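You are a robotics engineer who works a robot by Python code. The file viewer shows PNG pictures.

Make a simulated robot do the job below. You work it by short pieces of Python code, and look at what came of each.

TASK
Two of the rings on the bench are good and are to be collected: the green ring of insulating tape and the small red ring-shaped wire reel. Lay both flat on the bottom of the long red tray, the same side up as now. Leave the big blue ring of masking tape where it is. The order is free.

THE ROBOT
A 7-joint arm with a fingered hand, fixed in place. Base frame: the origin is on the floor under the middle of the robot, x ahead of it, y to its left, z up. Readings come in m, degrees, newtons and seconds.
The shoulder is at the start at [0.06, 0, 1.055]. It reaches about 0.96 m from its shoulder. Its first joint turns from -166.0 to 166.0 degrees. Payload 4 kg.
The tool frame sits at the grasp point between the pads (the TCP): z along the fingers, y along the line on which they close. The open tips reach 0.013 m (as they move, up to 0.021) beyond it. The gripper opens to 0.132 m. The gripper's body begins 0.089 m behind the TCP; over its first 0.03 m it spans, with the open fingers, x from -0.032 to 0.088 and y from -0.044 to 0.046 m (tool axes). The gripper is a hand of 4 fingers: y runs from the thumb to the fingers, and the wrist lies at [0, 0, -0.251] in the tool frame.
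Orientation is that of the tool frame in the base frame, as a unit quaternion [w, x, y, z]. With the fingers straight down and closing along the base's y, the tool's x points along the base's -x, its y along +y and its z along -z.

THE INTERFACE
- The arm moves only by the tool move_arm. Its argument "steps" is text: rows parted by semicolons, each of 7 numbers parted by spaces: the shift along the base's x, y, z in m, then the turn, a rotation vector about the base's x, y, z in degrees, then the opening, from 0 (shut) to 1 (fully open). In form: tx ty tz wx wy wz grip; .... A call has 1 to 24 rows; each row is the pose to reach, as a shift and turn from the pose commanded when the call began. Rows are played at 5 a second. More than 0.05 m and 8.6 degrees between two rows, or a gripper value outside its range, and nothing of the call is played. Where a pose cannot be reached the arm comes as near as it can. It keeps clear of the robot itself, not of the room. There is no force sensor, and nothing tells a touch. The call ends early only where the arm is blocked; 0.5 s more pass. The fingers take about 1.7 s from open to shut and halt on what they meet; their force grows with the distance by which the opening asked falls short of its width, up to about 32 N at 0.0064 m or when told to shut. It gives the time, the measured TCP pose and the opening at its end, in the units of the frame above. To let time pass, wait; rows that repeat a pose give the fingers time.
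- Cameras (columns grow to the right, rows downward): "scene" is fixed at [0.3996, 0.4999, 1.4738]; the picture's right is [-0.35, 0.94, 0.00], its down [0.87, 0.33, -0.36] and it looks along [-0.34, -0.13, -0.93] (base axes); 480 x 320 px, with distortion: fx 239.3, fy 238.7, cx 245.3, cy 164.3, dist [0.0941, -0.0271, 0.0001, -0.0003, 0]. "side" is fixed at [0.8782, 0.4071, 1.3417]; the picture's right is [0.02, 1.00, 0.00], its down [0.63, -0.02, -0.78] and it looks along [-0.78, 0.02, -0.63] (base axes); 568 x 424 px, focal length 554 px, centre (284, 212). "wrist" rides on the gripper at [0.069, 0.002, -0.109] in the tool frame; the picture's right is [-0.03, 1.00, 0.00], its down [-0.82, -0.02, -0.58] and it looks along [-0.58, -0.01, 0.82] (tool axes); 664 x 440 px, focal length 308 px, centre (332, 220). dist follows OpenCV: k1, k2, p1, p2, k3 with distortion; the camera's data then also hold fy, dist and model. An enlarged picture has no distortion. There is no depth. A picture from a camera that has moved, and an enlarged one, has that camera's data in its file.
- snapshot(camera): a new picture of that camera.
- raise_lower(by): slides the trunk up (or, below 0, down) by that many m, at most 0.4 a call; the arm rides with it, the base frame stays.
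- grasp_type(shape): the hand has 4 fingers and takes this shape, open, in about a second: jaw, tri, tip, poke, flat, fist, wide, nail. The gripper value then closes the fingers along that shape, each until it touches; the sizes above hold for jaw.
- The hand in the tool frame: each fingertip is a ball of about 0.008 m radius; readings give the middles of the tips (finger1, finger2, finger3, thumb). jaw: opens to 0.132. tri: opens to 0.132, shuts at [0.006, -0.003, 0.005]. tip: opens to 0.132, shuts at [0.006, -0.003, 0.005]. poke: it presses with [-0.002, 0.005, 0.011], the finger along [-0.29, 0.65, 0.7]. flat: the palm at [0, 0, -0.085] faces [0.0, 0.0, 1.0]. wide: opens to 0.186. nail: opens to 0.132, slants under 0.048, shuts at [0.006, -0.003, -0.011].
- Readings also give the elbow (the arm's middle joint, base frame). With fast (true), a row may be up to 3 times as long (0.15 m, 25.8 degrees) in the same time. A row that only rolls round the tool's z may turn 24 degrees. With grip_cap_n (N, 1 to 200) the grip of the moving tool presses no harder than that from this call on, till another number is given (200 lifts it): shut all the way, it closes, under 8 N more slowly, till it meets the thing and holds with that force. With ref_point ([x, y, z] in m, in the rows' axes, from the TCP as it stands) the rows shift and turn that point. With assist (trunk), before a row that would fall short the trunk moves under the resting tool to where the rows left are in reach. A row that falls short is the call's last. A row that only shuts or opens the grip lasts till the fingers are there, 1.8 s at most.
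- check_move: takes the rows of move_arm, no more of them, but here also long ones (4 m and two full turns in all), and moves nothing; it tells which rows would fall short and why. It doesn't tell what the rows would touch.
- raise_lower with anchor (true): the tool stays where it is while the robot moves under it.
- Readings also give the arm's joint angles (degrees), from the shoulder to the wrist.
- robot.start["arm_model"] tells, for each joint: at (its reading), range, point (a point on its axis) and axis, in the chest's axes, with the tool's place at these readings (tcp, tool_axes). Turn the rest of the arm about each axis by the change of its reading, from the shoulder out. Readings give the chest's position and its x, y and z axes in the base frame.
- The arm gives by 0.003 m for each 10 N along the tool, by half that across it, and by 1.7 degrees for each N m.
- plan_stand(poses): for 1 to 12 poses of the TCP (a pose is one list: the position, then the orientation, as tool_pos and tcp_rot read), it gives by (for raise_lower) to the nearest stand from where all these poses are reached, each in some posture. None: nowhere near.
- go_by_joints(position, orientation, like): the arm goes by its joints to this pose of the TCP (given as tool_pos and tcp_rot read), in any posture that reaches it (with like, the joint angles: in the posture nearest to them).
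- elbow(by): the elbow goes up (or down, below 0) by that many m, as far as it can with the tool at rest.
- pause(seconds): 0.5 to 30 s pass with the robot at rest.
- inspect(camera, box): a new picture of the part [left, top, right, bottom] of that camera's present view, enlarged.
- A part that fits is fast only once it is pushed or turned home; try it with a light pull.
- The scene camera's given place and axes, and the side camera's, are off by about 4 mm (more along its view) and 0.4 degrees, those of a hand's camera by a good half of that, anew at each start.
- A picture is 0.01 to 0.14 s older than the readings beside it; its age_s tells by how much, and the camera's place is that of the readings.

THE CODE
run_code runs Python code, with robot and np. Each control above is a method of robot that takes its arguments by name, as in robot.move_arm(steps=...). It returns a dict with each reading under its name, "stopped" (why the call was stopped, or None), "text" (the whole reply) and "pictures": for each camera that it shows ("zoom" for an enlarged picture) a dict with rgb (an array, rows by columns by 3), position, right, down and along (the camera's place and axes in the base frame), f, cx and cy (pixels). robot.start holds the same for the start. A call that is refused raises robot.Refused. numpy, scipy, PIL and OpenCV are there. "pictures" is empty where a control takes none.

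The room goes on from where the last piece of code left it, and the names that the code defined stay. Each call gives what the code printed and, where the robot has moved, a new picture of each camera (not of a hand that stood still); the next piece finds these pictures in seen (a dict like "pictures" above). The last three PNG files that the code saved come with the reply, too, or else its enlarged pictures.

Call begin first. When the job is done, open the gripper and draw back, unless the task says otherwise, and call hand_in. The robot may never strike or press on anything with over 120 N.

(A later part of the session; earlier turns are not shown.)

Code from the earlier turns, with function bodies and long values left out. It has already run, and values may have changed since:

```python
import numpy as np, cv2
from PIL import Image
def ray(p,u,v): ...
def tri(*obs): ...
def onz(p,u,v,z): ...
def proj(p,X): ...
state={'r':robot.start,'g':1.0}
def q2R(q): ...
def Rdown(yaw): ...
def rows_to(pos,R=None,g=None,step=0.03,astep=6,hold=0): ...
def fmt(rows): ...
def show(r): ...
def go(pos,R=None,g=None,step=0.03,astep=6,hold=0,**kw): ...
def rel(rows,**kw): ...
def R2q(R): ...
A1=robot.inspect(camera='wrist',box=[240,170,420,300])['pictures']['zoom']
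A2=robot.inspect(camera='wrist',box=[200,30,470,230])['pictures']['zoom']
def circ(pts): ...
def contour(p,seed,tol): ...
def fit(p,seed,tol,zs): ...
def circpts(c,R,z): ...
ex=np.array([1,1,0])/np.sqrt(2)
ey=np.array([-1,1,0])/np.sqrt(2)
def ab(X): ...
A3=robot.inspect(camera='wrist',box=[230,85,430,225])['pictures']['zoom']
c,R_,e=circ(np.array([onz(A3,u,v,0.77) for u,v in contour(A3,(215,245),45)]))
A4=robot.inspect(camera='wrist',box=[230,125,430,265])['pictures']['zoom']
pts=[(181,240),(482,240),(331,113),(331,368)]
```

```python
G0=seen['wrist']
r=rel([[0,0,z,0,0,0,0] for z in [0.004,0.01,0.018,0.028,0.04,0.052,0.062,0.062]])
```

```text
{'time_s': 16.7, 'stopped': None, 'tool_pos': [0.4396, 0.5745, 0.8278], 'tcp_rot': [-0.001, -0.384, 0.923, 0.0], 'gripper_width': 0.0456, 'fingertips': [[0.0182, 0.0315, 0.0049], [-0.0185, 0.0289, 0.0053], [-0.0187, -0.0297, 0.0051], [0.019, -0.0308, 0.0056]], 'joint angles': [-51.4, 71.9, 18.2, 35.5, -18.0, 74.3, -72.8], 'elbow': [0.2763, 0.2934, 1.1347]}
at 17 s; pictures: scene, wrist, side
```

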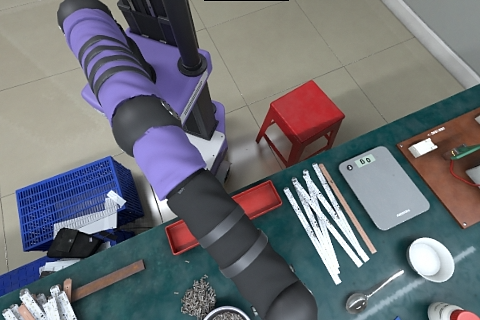

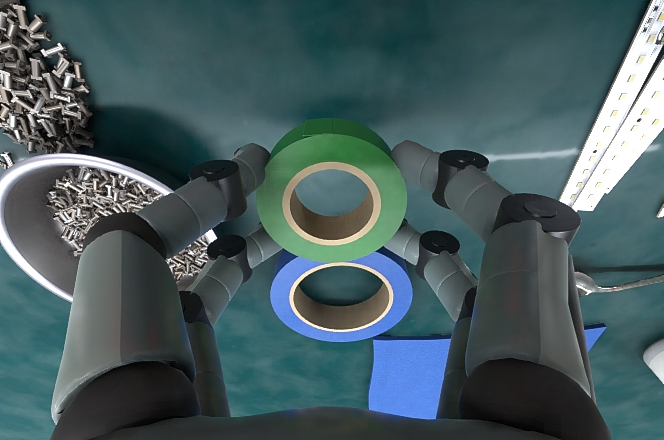

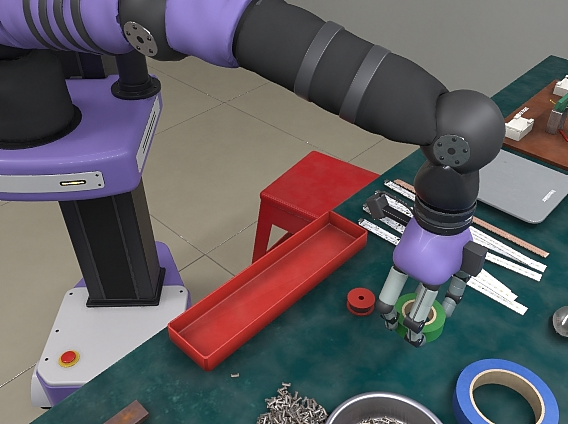

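```python
def xyz(a,b,z): return a*ex+b*ey+np.array([0,0,z])
r=go(xyz(0.5115,0.005,0.828),Rdown(45),step=0.02,hold=2)
print(ab(np.array(r['tool_pos'])))
r=go(xyz(0.5115,0.005,0.805),None,step=0.01,hold=2)
print(ab(np.array(r['tool_pos'])))
```

```text
{'time_s': 19.5, 'stopped': None, 'tool_pos': [0.3575, 0.364, 0.8304], 'tcp_rot': [0.0, -0.384, 0.923, 0.0], 'gripper_width': 0.0456, 'fingertips': [[0.0182, 0.0315, 0.0049], [-0.0185, 0.0289, 0.0053], [-0.0187, -0.0297, 0.0051], [0.019, -0.0308, 0.0056]], 'joint angles': [-37.3, 37.7, 17.3, 108.5, -17.9, 36.4, -69.3], 'elbow': [0.2563, 0.1614, 1.3249]}
[0.5102 0.0046 0.8304]
{'time_s': 20.6, 'stopped': None, 'tool_pos': [0.3602, 0.3644, 0.8039], 'tcp_rot': [0.0, -0.384, 0.923, 0.0], 'gripper_width': 0.0456, 'fingertips': [[0.0182, 0.0315, 0.0049], [-0.0185, 0.0289, 0.0053], [-0.0187, -0.0297, 0.0051], [0.019, -0.0308, 0.0056]], 'joint angles': [-38.3, 41.0, 16.1, 108.0, -19.2, 33.7, -68.3], 'elbow': [0.264, 0.1733, 1.3094]}
[0.5124 0.003  0.8039]
at 21 s; pictures: scene, wrist, side
```

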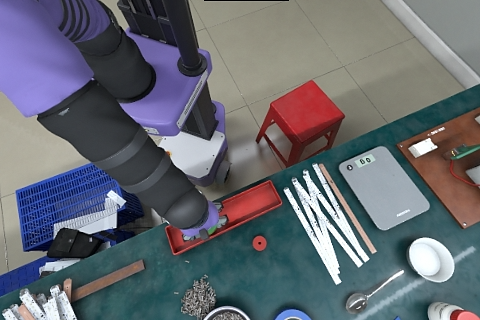

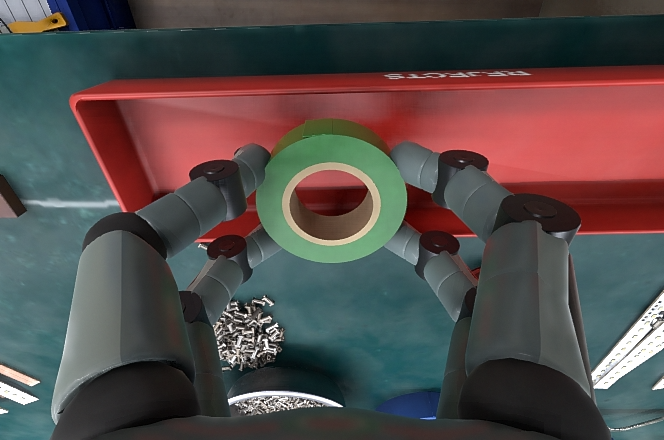

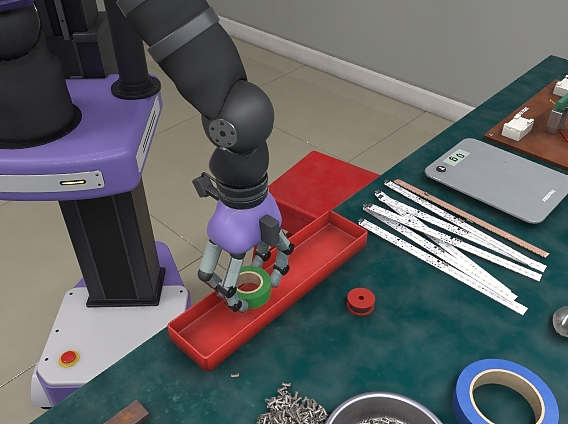

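```python
W5=seen['wrist']
L=robot.inspect(camera='wrist',box=[360,20,560,150])['pictures']['zoom']
Image.fromarray(np.ascontiguousarray(L['rgb'][::-1,::-1])).save('label.png')
a=robot.inspect(camera='scene',box=[0,160,240,320])['pictures']['zoom']
b=robot.inspect(camera='scene',box=[240,70,480,320])['pictures']['zoom']
Image.fromarray(a['rgb']).resize((960,640)).save('left.png');Image.fromarray(b['rgb']).resize((960,640)).save('right.png')
```

```text
at 21 s; pictures: label.png, left.png, right.png
```

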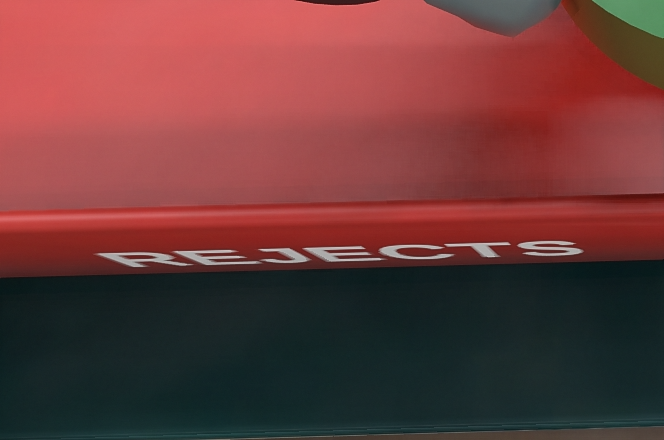

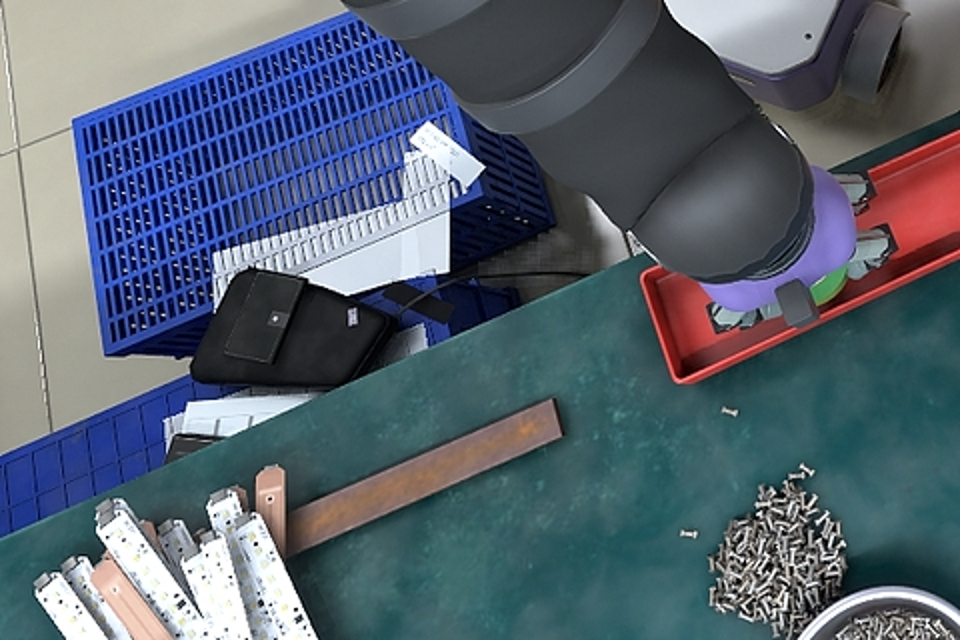

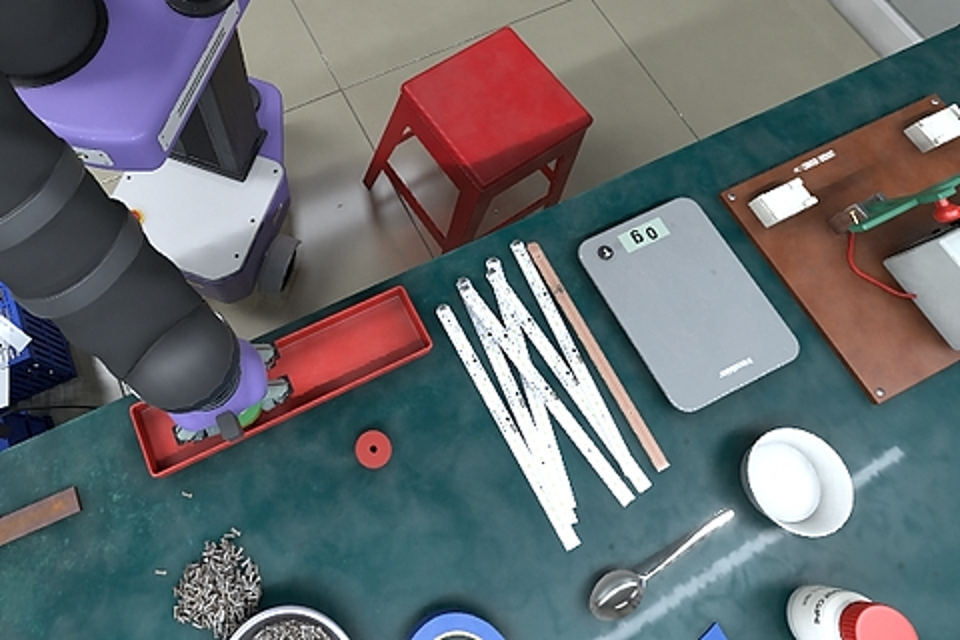

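```python
for z in [0.775,0.778,0.781]:
    print(z,[ab(onz(W5,u,v,z))[0] for u,v in [(200,96.5),(600,84),(620,229),(620,233)]])
pts=[(283,204),(380,202),(331,162),(332,245)]
ztop=0.77+(0.8039-0.7665)
print('ring',circ(np.array([ab(onz(W5,u,v,ztop)) for u,v in pts])))
print('endL',ab(onz(W5,100,160,0.778)))
```

```text
0.775 [np.float64(0.4768), np.float64(0.4757), np.float64(0.5531), np.float64(0.556)]
0.778 [np.float64(0.4761), np.float64(0.4751), np.float64(0.5508), np.float64(0.5536)]
0.781 [np.float64(0.4754), np.float64(0.4744), np.float64(0.5484), np.float64(0.5512)]
ring (array([0.5139, 0.0038]), np.float64(0.02), 0.00014)
endL [ 0.5036 -0.1059  0.778 ]
at 21 s; pictures: none, as the robot has not moved
```

```python
d=-0.0012*ex
r=rel([[d[0],d[1],-z,0,0,0,0] for z in [0.005,0.011,0.017,0.022,0.026,0.029,0.029]])
print(ab(np.array(r['tool_pos'])))
S=robot.inspect(camera='side',box=[165,235,325,375])['pictures']['zoom']
```

```text
{'time_s': 22.5, 'stopped': None, 'tool_pos': [0.36, 0.3665, 0.7759], 'tcp_rot': [0.0, -0.384, 0.923, 0.0], 'gripper_width': 0.0456, 'fingertips': [[0.0182, 0.0315, 0.0049], [-0.0185, 0.0289, 0.0053], [-0.0187, -0.0297, 0.0051], [0.019, -0.0308, 0.0056]], 'joint angles': [-39.5, 44.4, 14.7, 107.9, -20.6, 30.3, -67.0], 'elbow': [0.2734, 0.188, 1.291]}
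[0.5137 0.0046 0.7759]
at 22 s; pictures: scene, wrist, side, 055_zoom.png
```

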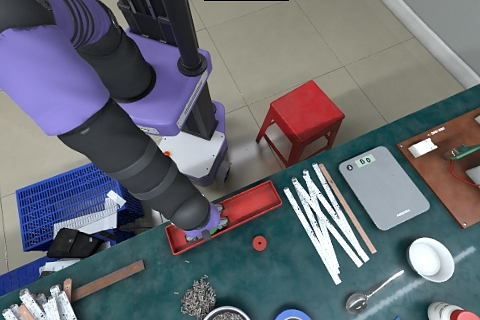

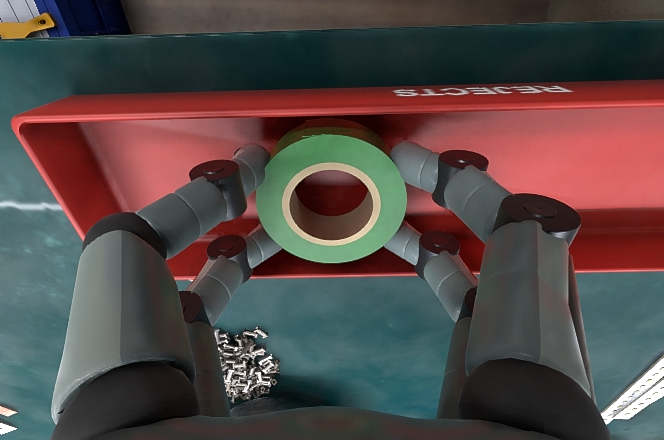

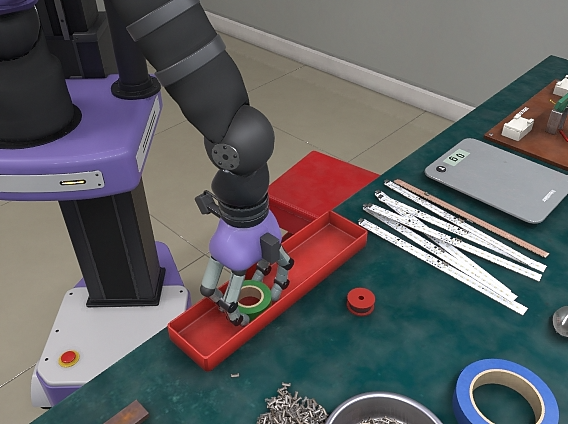

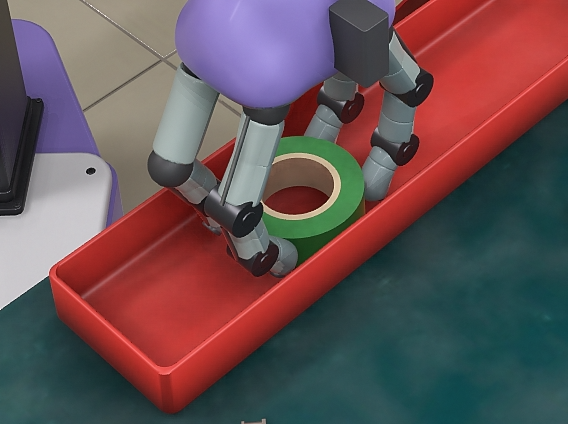

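```python
d=-0.001*ex
for dz,dd in [(0.004,d),(0.002,0*d),(0.0015,0*d)]:
    r=rel([[dd[0],dd[1],-dz,0,0,0,0]]*2)
    print(ab(np.array(r['tool_pos'])))
```

```text
{'time_s': 23.4, 'stopped': None, 'tool_pos': [0.3577, 0.3662, 0.7718], 'tcp_rot': [-0.001, -0.384, 0.923, 0.0], 'gripper_width': 0.0456, 'fingertips': [[0.0182, 0.0315, 0.0049], [-0.0185, 0.0289, 0.0053], [-0.0187, -0.0297, 0.0051], [0.019, -0.0308, 0.0056]], 'joint angles': [-39.7, 44.8, 14.5, 108.0, -20.8, 29.8, -66.8], 'elbow': [0.2732, 0.1897, 1.2924]}
[0.5119 0.006  0.7718]
{'time_s': 24.3, 'stopped': None, 'tool_pos': [0.3583, 0.3661, 0.7695], 'tcp_rot': [0.0, -0.384, 0.923, 0.0], 'gripper_width': 0.0456, 'fingertips': [[0.0182, 0.0315, 0.0049], [-0.0185, 0.0289, 0.0053], [-0.0187, -0.0297, 0.0051], [0.019, -0.0308, 0.0056]], 'joint angles': [-39.8, 44.9, 14.4, 107.9, -20.8, 29.7, -66.7], 'elbow': [0.277, 0.1902, 1.2914]}
[0.5122 0.0055 0.7695]
{'time_s': 25.2, 'stopped': None, 'tool_pos': [0.3583, 0.3662, 0.7693], 'tcp_rot': [0.0, -0.384, 0.923, 0.0], 'gripper_width': 0.0455, 'fingertips': [[0.0178, 0.0308, 0.0038], [-0.0185, 0.0289, 0.0053], [-0.0187, -0.0297, 0.0051], [0.019, -0.0308, 0.0056]], 'joint angles': [-39.8, 45.0, 14.3, 107.9, -20.9, 29.7, -66.7], 'elbow': [0.277, 0.1902, 1.2914]}
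[0.5123 0.0056 0.7693]
at 25 s; pictures: scene, wrist, side
```

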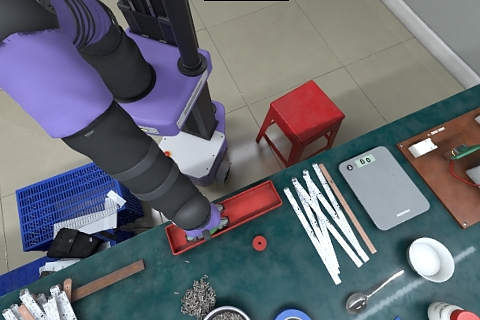

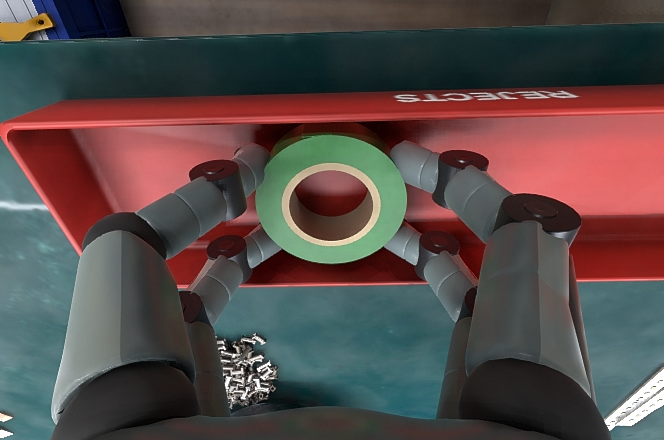

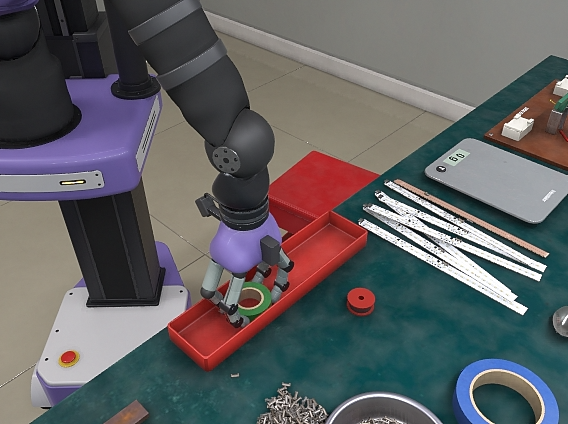

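```python
r=rel([[0,0,0,0,0,0,0.45],[0,0,0.001,0,0,0,0.58],[0,0,0.001,0,0,0,0.58]])
r=rel([[0,0,z,0,0,0,0.58] for z in [0.005,0.012,0.022,0.035,0.05,0.065,0.065]])
```

```text
{'time_s': 27.1, 'stopped': None, 'tool_pos': [0.3583, 0.3649, 0.7694], 'tcp_rot': [-0.001, -0.384, 0.923, 0.0], 'gripper_width': 0.0785, 'fingertips': [[0.0178, 0.0461, 0.0053], [-0.0179, 0.0479, 0.0042], [-0.0173, -0.0482, 0.0049], [0.0183, -0.0465, 0.0055]], 'joint angles': [-39.8, 45.1, 14.3, 108.0, -20.9, 29.4, -66.6], 'elbow': [0.2742, 0.1917, 1.2901]}
{'time_s': 28.8, 'stopped': None, 'tool_pos': [0.3577, 0.3659, 0.8346], 'tcp_rot': [0.001, -0.38, 0.925, 0.0], 'gripper_width': 0.077, 'fingertips': [[0.0175, 0.0477, 0.0046], [-0.0184, 0.0463, 0.0051], [-0.0185, -0.047, 0.005], [0.0183, -0.0465, 0.0055]], 'joint angles': [-37.0, 37.5, 18.0, 108.2, -18.3, 37.0, -68.5], 'elbow': [0.2547, 0.1622, 1.3254]}
at 29 s; pictures: scene, wrist, side
```

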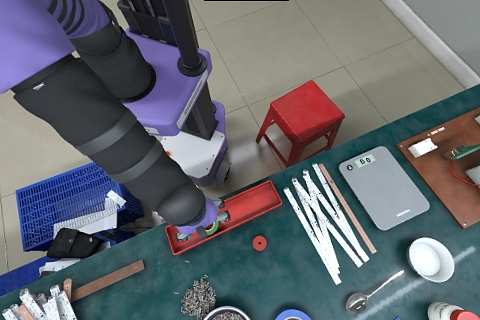

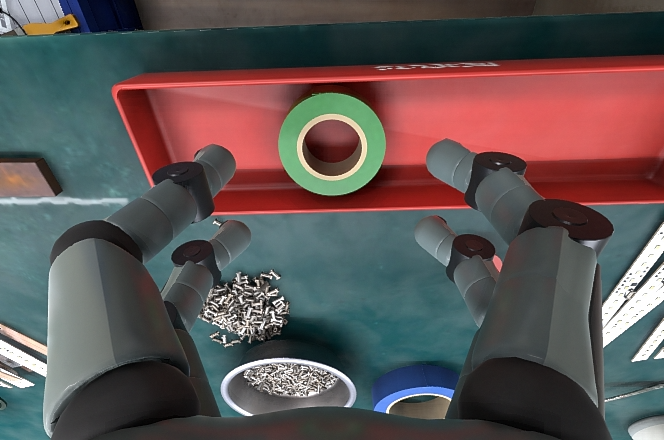

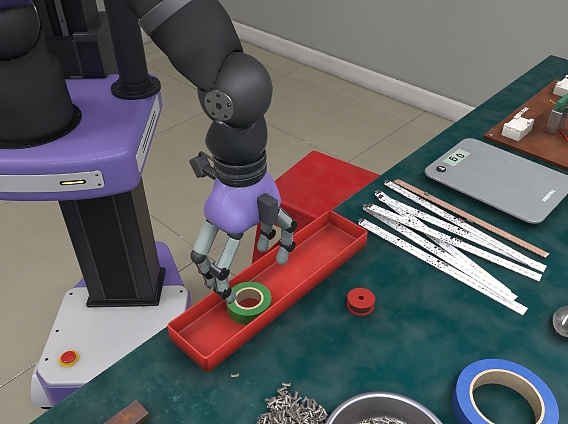

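```python
r=go([0.354,0.521,0.835],Rdown(45),g=0.42,step=0.025,hold=1)
r=go([0.354,0.521,0.803],None,step=0.01,hold=2)
B1=robot.inspect(camera='wrist',box=[260,110,400,210])['pictures']['zoom']
```

```text
{'time_s': 30.7, 'stopped': None, 'tool_pos': [0.3549, 0.521, 0.8338], 'tcp_rot': [-0.001, -0.384, 0.924, -0.001], 'gripper_width': 0.0555, 'fingertips': [[0.0182, 0.0352, 0.0045], [-0.0178, 0.0351, 0.0058], [-0.0177, -0.0362, 0.0052], [0.0188, -0.0361, 0.0057]], 'joint angles': [-50.5, 52.7, 17.3, 75.5, -17.0, 54.4, -63.8], 'elbow': [0.25, 0.2533, 1.2501]}
{'time_s': 32.0, 'stopped': None, 'tool_pos': [0.3546, 0.5192, 0.8032], 'tcp_rot': [-0.001, -0.384, 0.924, -0.001], 'gripper_width': 0.0555, 'fingertips': [[0.0182, 0.0352, 0.0045], [-0.0178, 0.0351, 0.0058], [-0.0177, -0.0362, 0.0052], [0.0188, -0.0361, 0.0057]], 'joint angles': [-50.8, 55.3, 16.7, 76.4, -17.8, 51.0, -63.2], 'elbow': [0.2538, 0.2594, 1.2339]}
at 32 s; pictures: scene, wrist, side, 066_zoom.png
```

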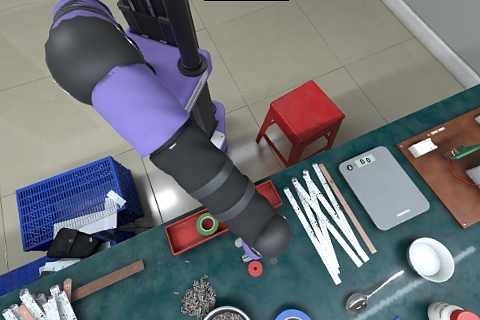

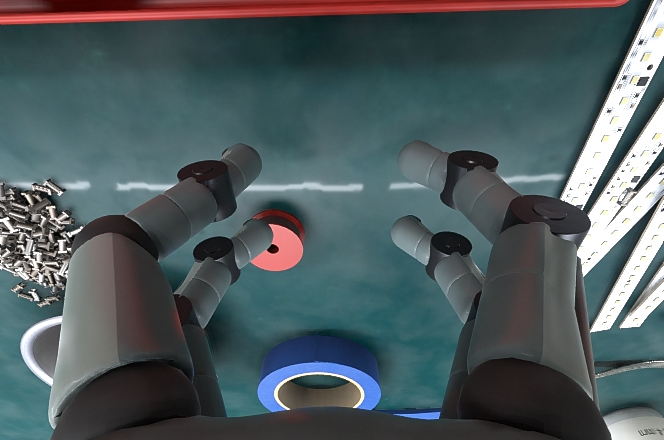

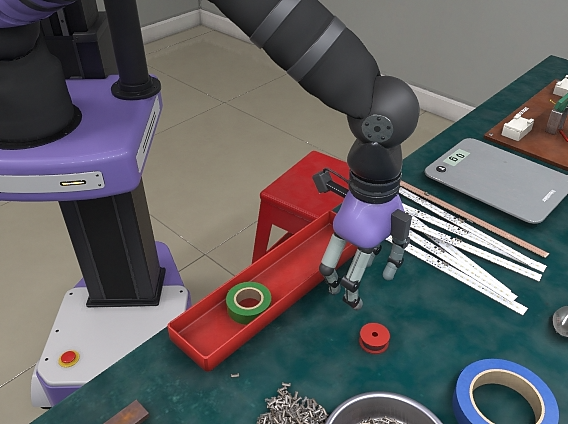

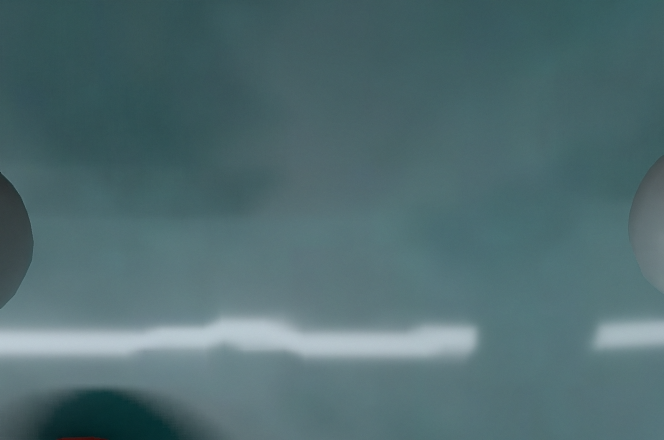

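```python
B2=robot.inspect(camera='side',box=[330,300,420,370])['pictures']['zoom']
B3=robot.inspect(camera='wrist',box=[215,195,335,285])['pictures']['zoom']
r=robot.pause(seconds=2);state['r']=r
B4=robot.inspect(camera='side',box=[330,300,420,370])['pictures']['zoom']
print(onz(seen['wrist'],273,249,0.768),onz(seen['side'],375,334,0.768))
```

```text
[0.41885234 0.53135707 0.768     ] [0.42159961 0.53622798 0.768     ]
at 34 s; pictures: scene, wrist, side, 068_zoom.png, 069_zoom.png, 071_zoom.png
```

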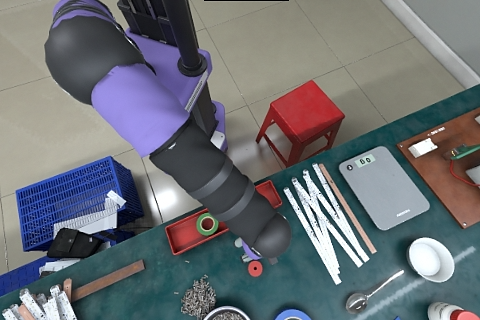

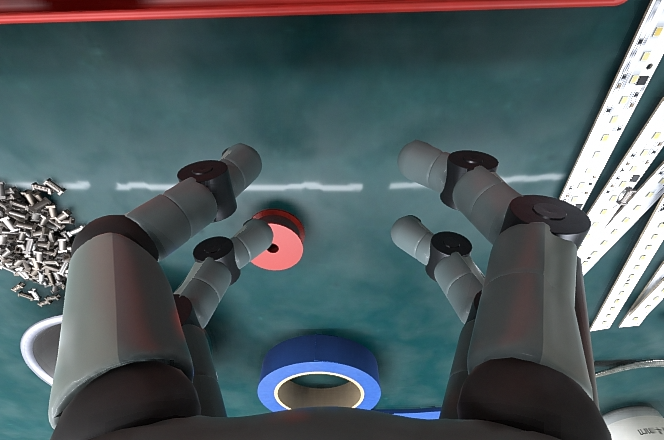

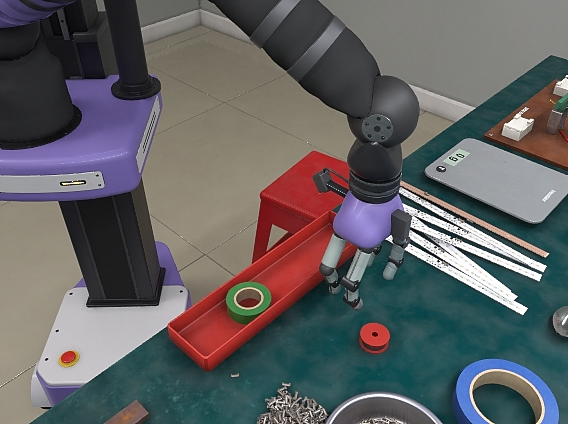

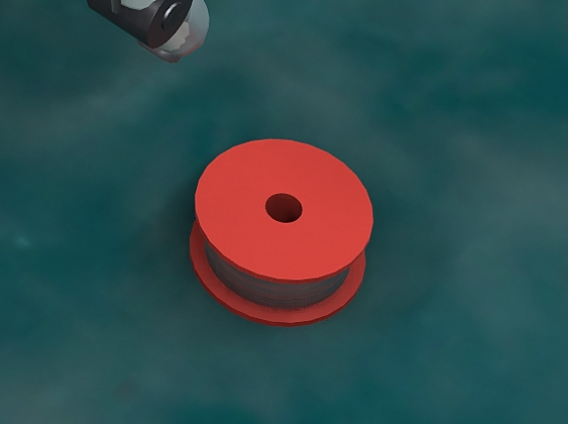

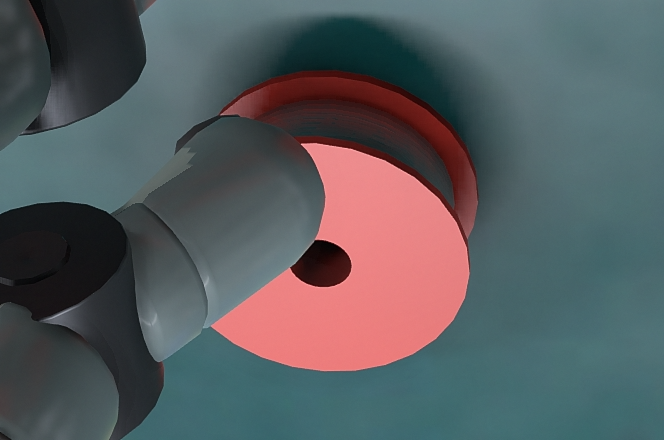

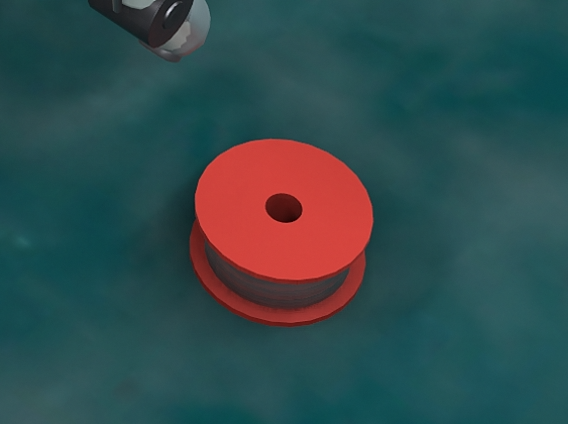

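```python
r=go([0.4185,0.531,0.803],Rdown(45),step=0.015,hold=2)
B5=robot.inspect(camera='wrist',box=[260,110,400,210])['pictures']['zoom']
fit(B5,(260,220),40,[0.766,0.768,0.77])
```

```text
{'time_s': 35.5, 'stopped': None, 'tool_pos': [0.4174, 0.5322, 0.8033], 'tcp_rot': [-0.001, -0.384, 0.924, -0.001], 'gripper_width': 0.0555, 'fingertips': [[0.0182, 0.0352, 0.0045], [-0.0178, 0.0351, 0.0058], [-0.0177, -0.0362, 0.0052], [0.0188, -0.0361, 0.0057]], 'joint angles': [-47.9, 62.3, 17.2, 61.1, -17.8, 59.1, -69.7], 'elbow': [0.2818, 0.2662, 1.1941]}
   0.766 (array([0.4189, 0.5318]), np.float64(0.0186), 0.00075)
   0.768 (array([0.4182, 0.5312]), np.float64(0.0184), 0.00074)
   0.77 (array([0.4175, 0.5305]), np.float64(0.0181), 0.00073)
at 36 s; pictures: scene, wrist, side, 074_zoom.png
```

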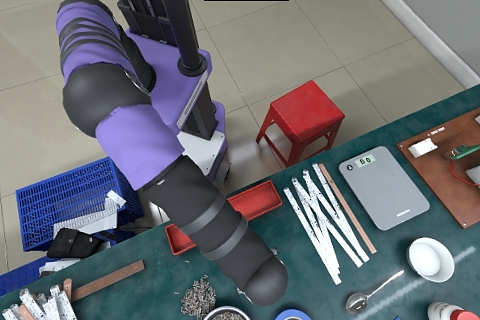

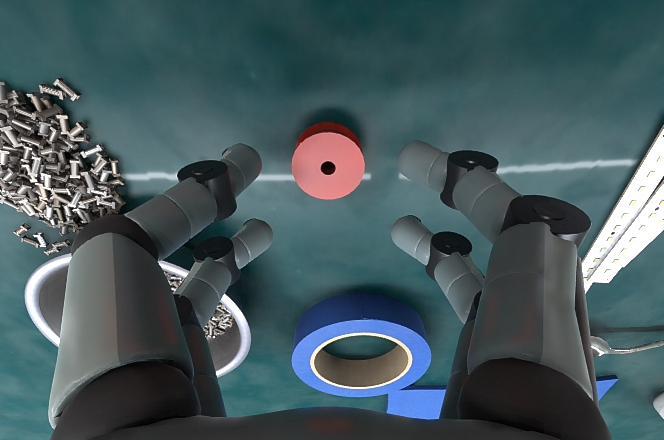

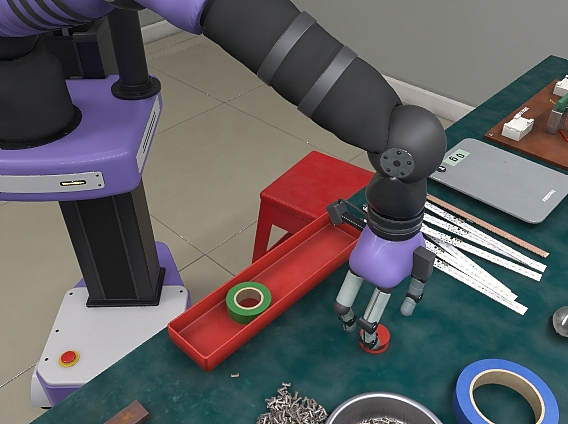

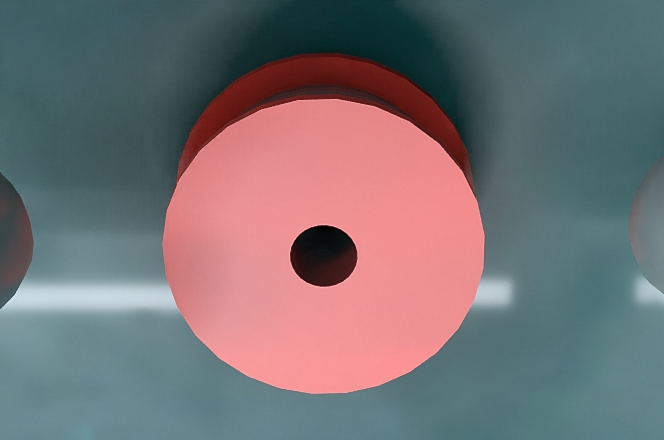

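```python
c=onz(B5,323.5,256,0.768);print(c)
t=c-0.0013*ex
r=go([t[0],t[1],0.772],None,step=0.008,hold=1)
r=go([t[0],t[1],0.766],None,step=0.003,hold=1)
```

```text
[0.41850603 0.53078583 0.768     ]
{'time_s': 36.9, 'stopped': None, 'tool_pos': [0.4176, 0.5307, 0.7713], 'tcp_rot': [0.0, -0.384, 0.924, 0.004], 'gripper_width': 0.0555, 'fingertips': [[0.0182, 0.0352, 0.0045], [-0.0178, 0.0351, 0.0058], [-0.0177, -0.0362, 0.0052], [0.0188, -0.0361, 0.0057]], 'joint angles': [-47.6, 64.6, 16.9, 62.3, -18.2, 55.3, -69.5], 'elbow': [0.2872, 0.2646, 1.1817]}
{'time_s': 37.5, 'stopped': None, 'tool_pos': [0.4186, 0.5275, 0.7665], 'tcp_rot': [0.0, -0.384, 0.924, 0.004], 'gripper_width': 0.0555, 'fingertips': [[0.0182, 0.0352, 0.0045], [-0.0178, 0.0351, 0.0058], [-0.0177, -0.0362, 0.0052], [0.0188, -0.0361, 0.0057]], 'joint angles': [-47.6, 65.0, 16.9, 62.6, -18.4, 54.7, -69.4], 'elbow': [0.2889, 0.2653, 1.1791]}
at 38 s; pictures: scene, wrist, side
```

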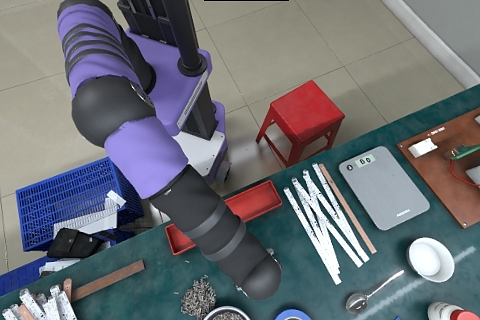

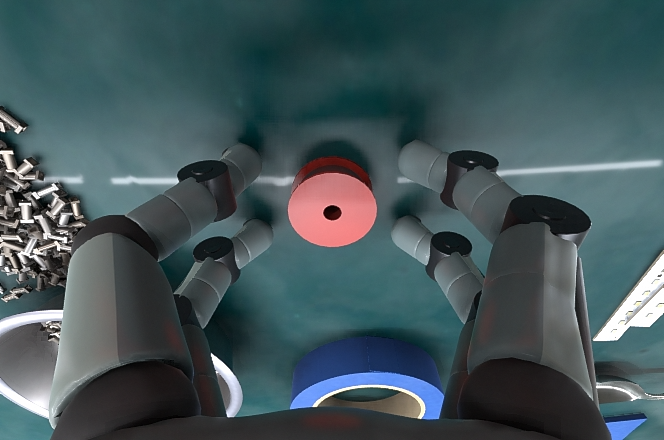

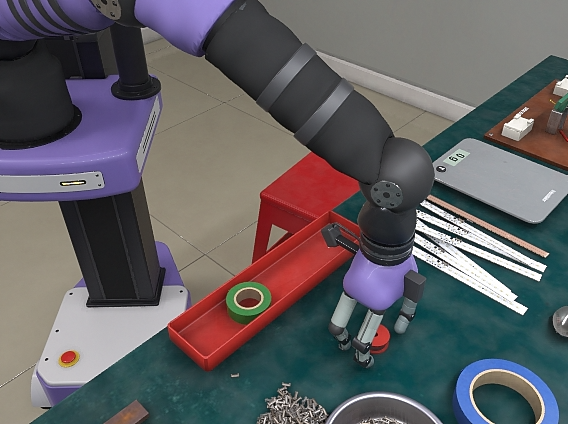

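```python
c=onz(seen['wrist'],332,212.3,0.768)
off=ab(c)-ab(np.array(r['tool_pos']));print(c,off)
d=(off[0]-0.0013)*ex+(off[1]-0.0007)*ey
r=rel([[d[0],d[1],-0.0005,0,0,0,0.42]]*2)
W=robot.snapshot(camera='wrist')['pictures']['wrist']
r=rel([[0,0,0,0,0,0,0.0]]*4,grip_cap_n=6)
B6=robot.inspect(camera='wrist',box=[230,125,430,265])['pictures']['zoom']
```

```text
[0.41816475 0.52953249 0.768     ] [0.0011 0.0017 0.0015]
{'time_s': 38.0, 'stopped': None, 'tool_pos': [0.4175, 0.5288, 0.7637], 'tcp_rot': [0.0, -0.384, 0.924, 0.004], 'gripper_width': 0.0555, 'fingertips': [[0.0182, 0.0352, 0.0045], [-0.0178, 0.0351, 0.0058], [-0.0177, -0.0362, 0.0052], [0.0188, -0.0361, 0.0057]], 'joint angles': [-47.7, 65.1, 16.9, 62.3, -18.4, 54.8, -69.4], 'elbow': [0.2889, 0.2653, 1.1791]}
{'time_s': 40.4, 'stopped': None, 'tool_pos': [0.4159, 0.529, 0.7636], 'tcp_rot': [0.0, -0.384, 0.924, 0.004], 'gripper_width': 0.0168, 'fingertips': [[0.0187, 0.0159, 0.0047], [-0.018, 0.019, 0.0046], [-0.0178, -0.0172, 0.0043], [0.0189, -0.0141, 0.0054]], 'joint angles': [-47.7, 65.2, 16.8, 62.3, -18.4, 54.7, -69.4], 'elbow': [0.2884, 0.2649, 1.1756]}
at 40 s; pictures: scene, wrist, side, 082_zoom.png
```

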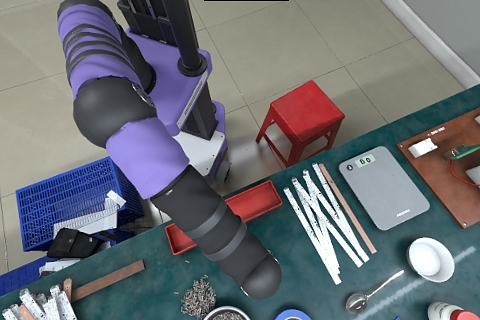

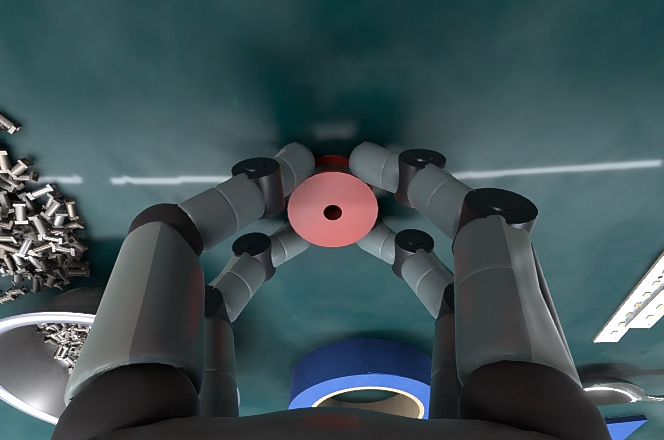

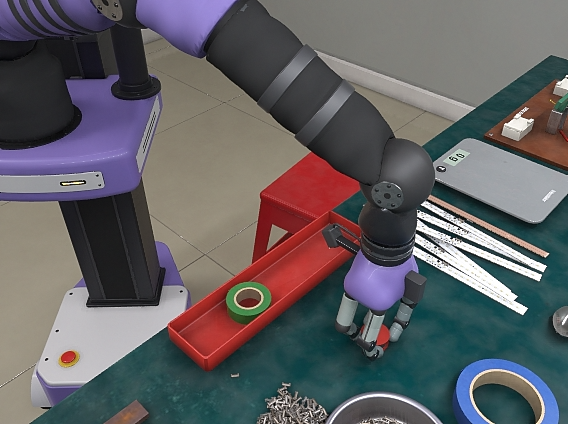

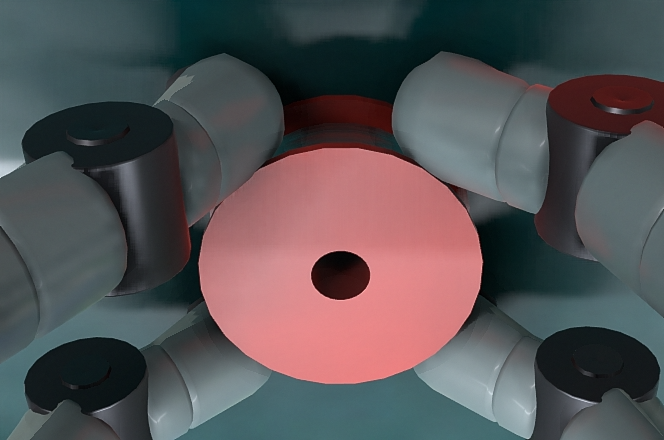

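```python
r=rel([[0,0,z,0,0,0,0] for z in [0.004,0.009,0.016,0.024,0.032,0.04,0.048,0.056,0.056]])
B7=robot.inspect(camera='wrist',box=[230,125,430,265])['pictures']['zoom']
```

```text
{'time_s': 42.5, 'stopped': None, 'tool_pos': [0.4153, 0.5303, 0.8207], 'tcp_rot': [0.0, -0.384, 0.924, 0.004], 'gripper_width': 0.0166, 'fingertips': [[0.0187, 0.0159, 0.0047], [-0.018, 0.019, 0.0046], [-0.0178, -0.0172, 0.0043], [0.0189, -0.0141, 0.0054]], 'joint angles': [-47.3, 60.3, 17.9, 62.2, -17.6, 59.8, -69.8], 'elbow': [0.281, 0.2569, 1.2076]}
at 43 s; pictures: scene, wrist, side, 085_zoom.png
```

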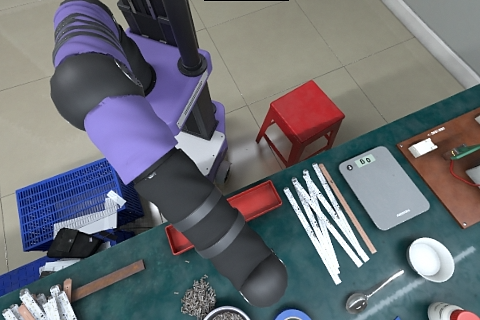

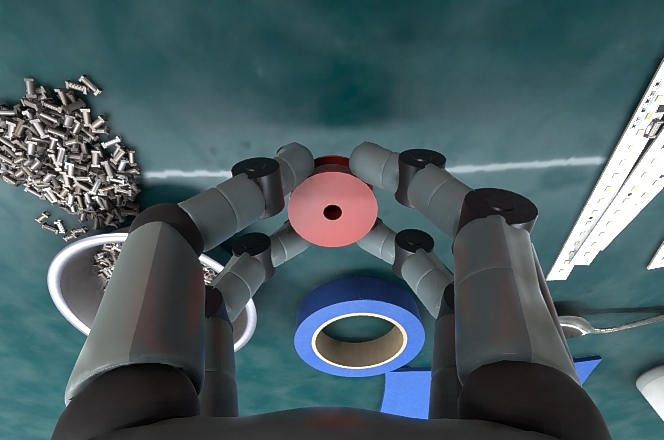

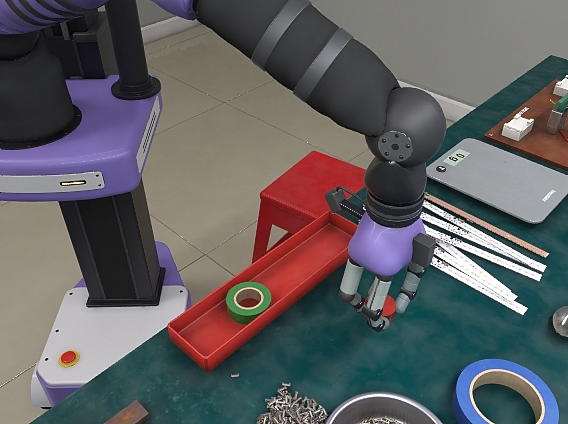

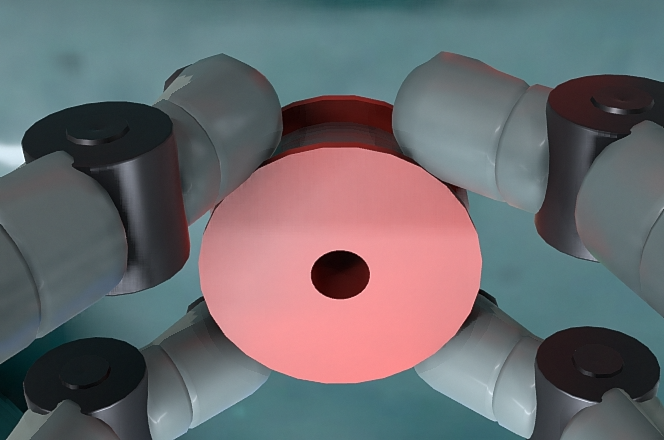

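```python
r=go(xyz(0.5115,0.13,0.82),None,step=0.015,hold=1)
r=go(xyz(0.5115,0.13,0.80),None,step=0.008,hold=1)
print(ab(np.array(r['tool_pos'])))
```

```text
{'time_s': 45.1, 'stopped': None, 'tool_pos': [0.2694, 0.4511, 0.8215], 'tcp_rot': [0.0, -0.383, 0.924, 0.003], 'gripper_width': 0.0164, 'fingertips': [[0.0187, 0.0159, 0.0047], [-0.018, 0.019, 0.0046], [-0.0185, -0.0185, 0.0053], [0.0189, -0.0141, 0.0054]], 'joint angles': [-51.9, 41.4, 17.6, 102.7, -18.4, 38.4, -55.3], 'elbow': [0.2181, 0.2199, 1.3095]}
{'time_s': 46.0, 'stopped': None, 'tool_pos': [0.2724, 0.4542, 0.799], 'tcp_rot': [0.001, -0.384, 0.923, 0.002], 'gripper_width': 0.0163, 'fingertips': [[0.0187, 0.0159, 0.0047], [-0.018, 0.019, 0.0046], [-0.0185, -0.0185, 0.0053], [0.0189, -0.0141, 0.0054]], 'joint angles': [-52.6, 44.2, 16.8, 101.9, -19.3, 36.5, -54.7], 'elbow': [0.2206, 0.2321, 1.2943]}
[0.5138 0.1286 0.799 ]
at 46 s; pictures: scene, wrist, side
```

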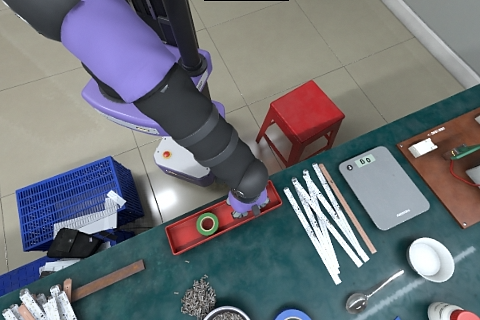

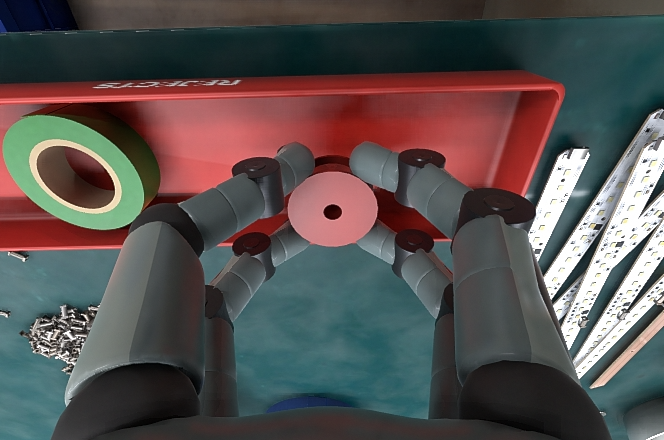

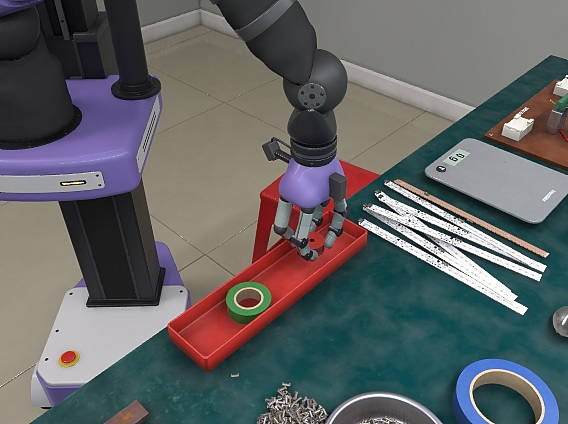

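```python
d=-0.0015*ex
r=rel([[d[0],d[1],-z,0,0,0,0] for z in [0.006,0.012,0.018,0.023,0.027,0.027]])
print(ab(np.array(r['tool_pos'])))
for dz in [0.002,0.002,0.0015]:
    r=rel([[0,0,-dz,0,0,0,0]]*2)
    print(ab(np.array(r['tool_pos'])))
    if r['tool_pos'][2]<0.7668: break
B8=robot.inspect(camera='wrist',box=[230,125,430,265])['pictures']['zoom']
S=robot.inspect(camera='side',box=[250,200,380,310])['pictures']['zoom']
```

```text
{'time_s': 47.3, 'stopped': None, 'tool_pos': [0.2711, 0.4559, 0.7724], 'tcp_rot': [-0.001, -0.383, 0.924, 0.003], 'gripper_width': 0.0163, 'fingertips': [[0.0187, 0.0159, 0.0047], [-0.018, 0.019, 0.0046], [-0.0173, -0.017, 0.0052], [0.0189, -0.0141, 0.0054]], 'joint angles': [-53.5, 47.2, 15.7, 101.8, -20.4, 33.6, -53.7], 'elbow': [0.2301, 0.2424, 1.2798]}
[0.5141 0.1307 0.7724]
{'time_s': 47.8, 'stopped': None, 'tool_pos': [0.2699, 0.4543, 0.7717], 'tcp_rot': [-0.001, -0.383, 0.924, 0.004], 'gripper_width': 0.0163, 'fingertips': [[0.0187, 0.0159, 0.0047], [-0.018, 0.019, 0.0046], [-0.0173, -0.017, 0.0052], [0.0189, -0.0141, 0.0054]], 'joint angles': [-53.6, 47.4, 15.6, 101.9, -20.5, 33.3, -53.5], 'elbow': [0.2278, 0.2439, 1.2767]}
[0.5121 0.1304 0.7717]
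{'time_s': 48.4, 'stopped': None, 'tool_pos': [0.2702, 0.4535, 0.7684], 'tcp_rot': [-0.001, -0.383, 0.924, 0.004], 'gripper_width': 0.0161, 'fingertips': [[0.0187, 0.0159, 0.0047], [-0.018, 0.019, 0.0046], [-0.0173, -0.017, 0.0052], [0.0189, -0.0141, 0.0054]], 'joint angles': [-53.6, 47.6, 15.5, 102.0, -20.6, 33.0, -53.5], 'elbow': [0.2289, 0.2483, 1.279]}
[0.5117 0.1296 0.7684]
{'time_s': 49.2, 'stopped': None, 'tool_pos': [0.2702, 0.4537, 0.7679], 'tcp_rot': [-0.001, -0.383, 0.924, 0.004], 'gripper_width': 0.0161, 'fingertips': [[0.0175, 0.0149, 0.0054], [-0.018, 0.019, 0.0046], [-0.0173, -0.017, 0.0052], [0.0189, -0.0141, 0.0054]], 'joint angles': [-53.7, 47.7, 15.4, 101.9, -20.6, 32.9, -53.5], 'elbow': [0.2265, 0.2446, 1.2756]}
[0.5119 0.1298 0.7679]
at 49 s; pictures: scene, wrist, side, 094_zoom.png, 095_zoom.png
```

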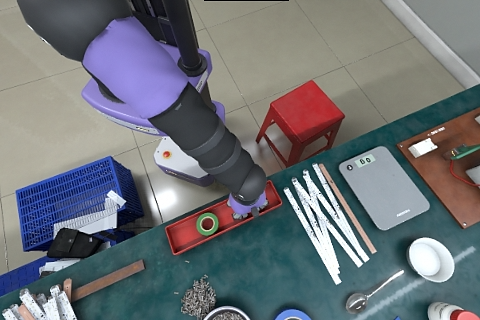

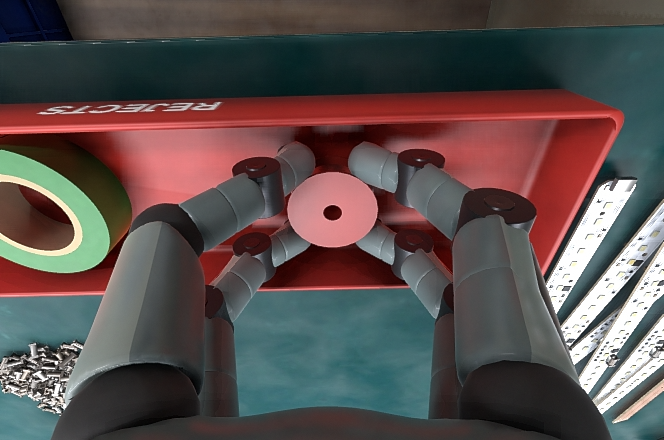

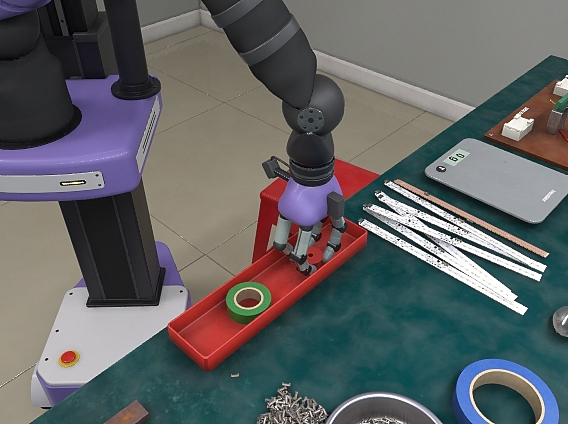

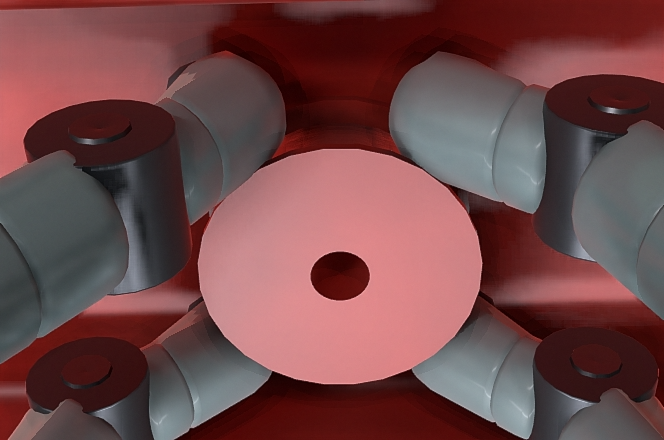

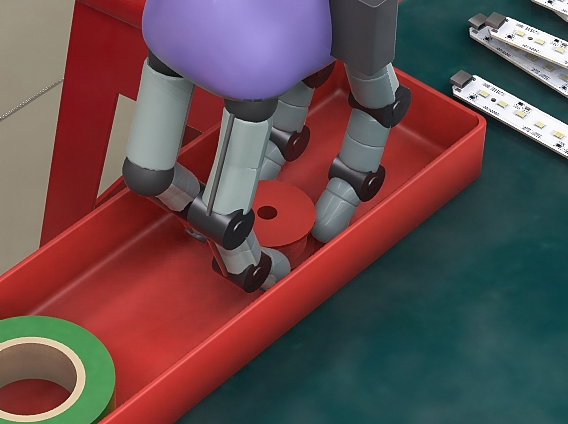

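```python
r=rel([[0,0,0,0,0,0,0.22],[0,0,0.0005,0,0,0,0.32],[0,0,0.001,0,0,0,0.42],[0,0,0.001,0,0,0,0.42]])
r=rel([[0,0,z,0,0,0,0.42] for z in [0.005,0.012,0.022,0.035,0.05,0.07,0.09,0.09]])
```

```text
{'time_s': 51.6, 'stopped': None, 'tool_pos': [0.2707, 0.4538, 0.7679], 'tcp_rot': [0.001, -0.383, 0.924, 0.002], 'gripper_width': 0.057, 'fingertips': [[0.017, 0.0365, 0.0055], [-0.0186, 0.0368, 0.0049], [-0.0184, -0.0402, 0.0045], [0.0179, -0.036, 0.0057]], 'joint angles': [-53.8, 47.7, 15.3, 101.8, -20.7, 33.0, -53.3], 'elbow': [0.2265, 0.2446, 1.2756]}
{'time_s': 53.5, 'stopped': None, 'tool_pos': [0.2711, 0.4532, 0.858], 'tcp_rot': [0.001, -0.383, 0.924, 0.002], 'gripper_width': 0.0556, 'fingertips': [[0.018, 0.0347, 0.0054], [-0.0186, 0.0368, 0.0049], [-0.0182, -0.035, 0.0049], [0.0194, -0.0361, 0.005]], 'joint angles': [-51.5, 37.8, 18.2, 101.6, -16.1, 43.0, -57.1], 'elbow': [0.2081, 0.2069, 1.3275]}
at 54 s; pictures: scene, wrist, side
```

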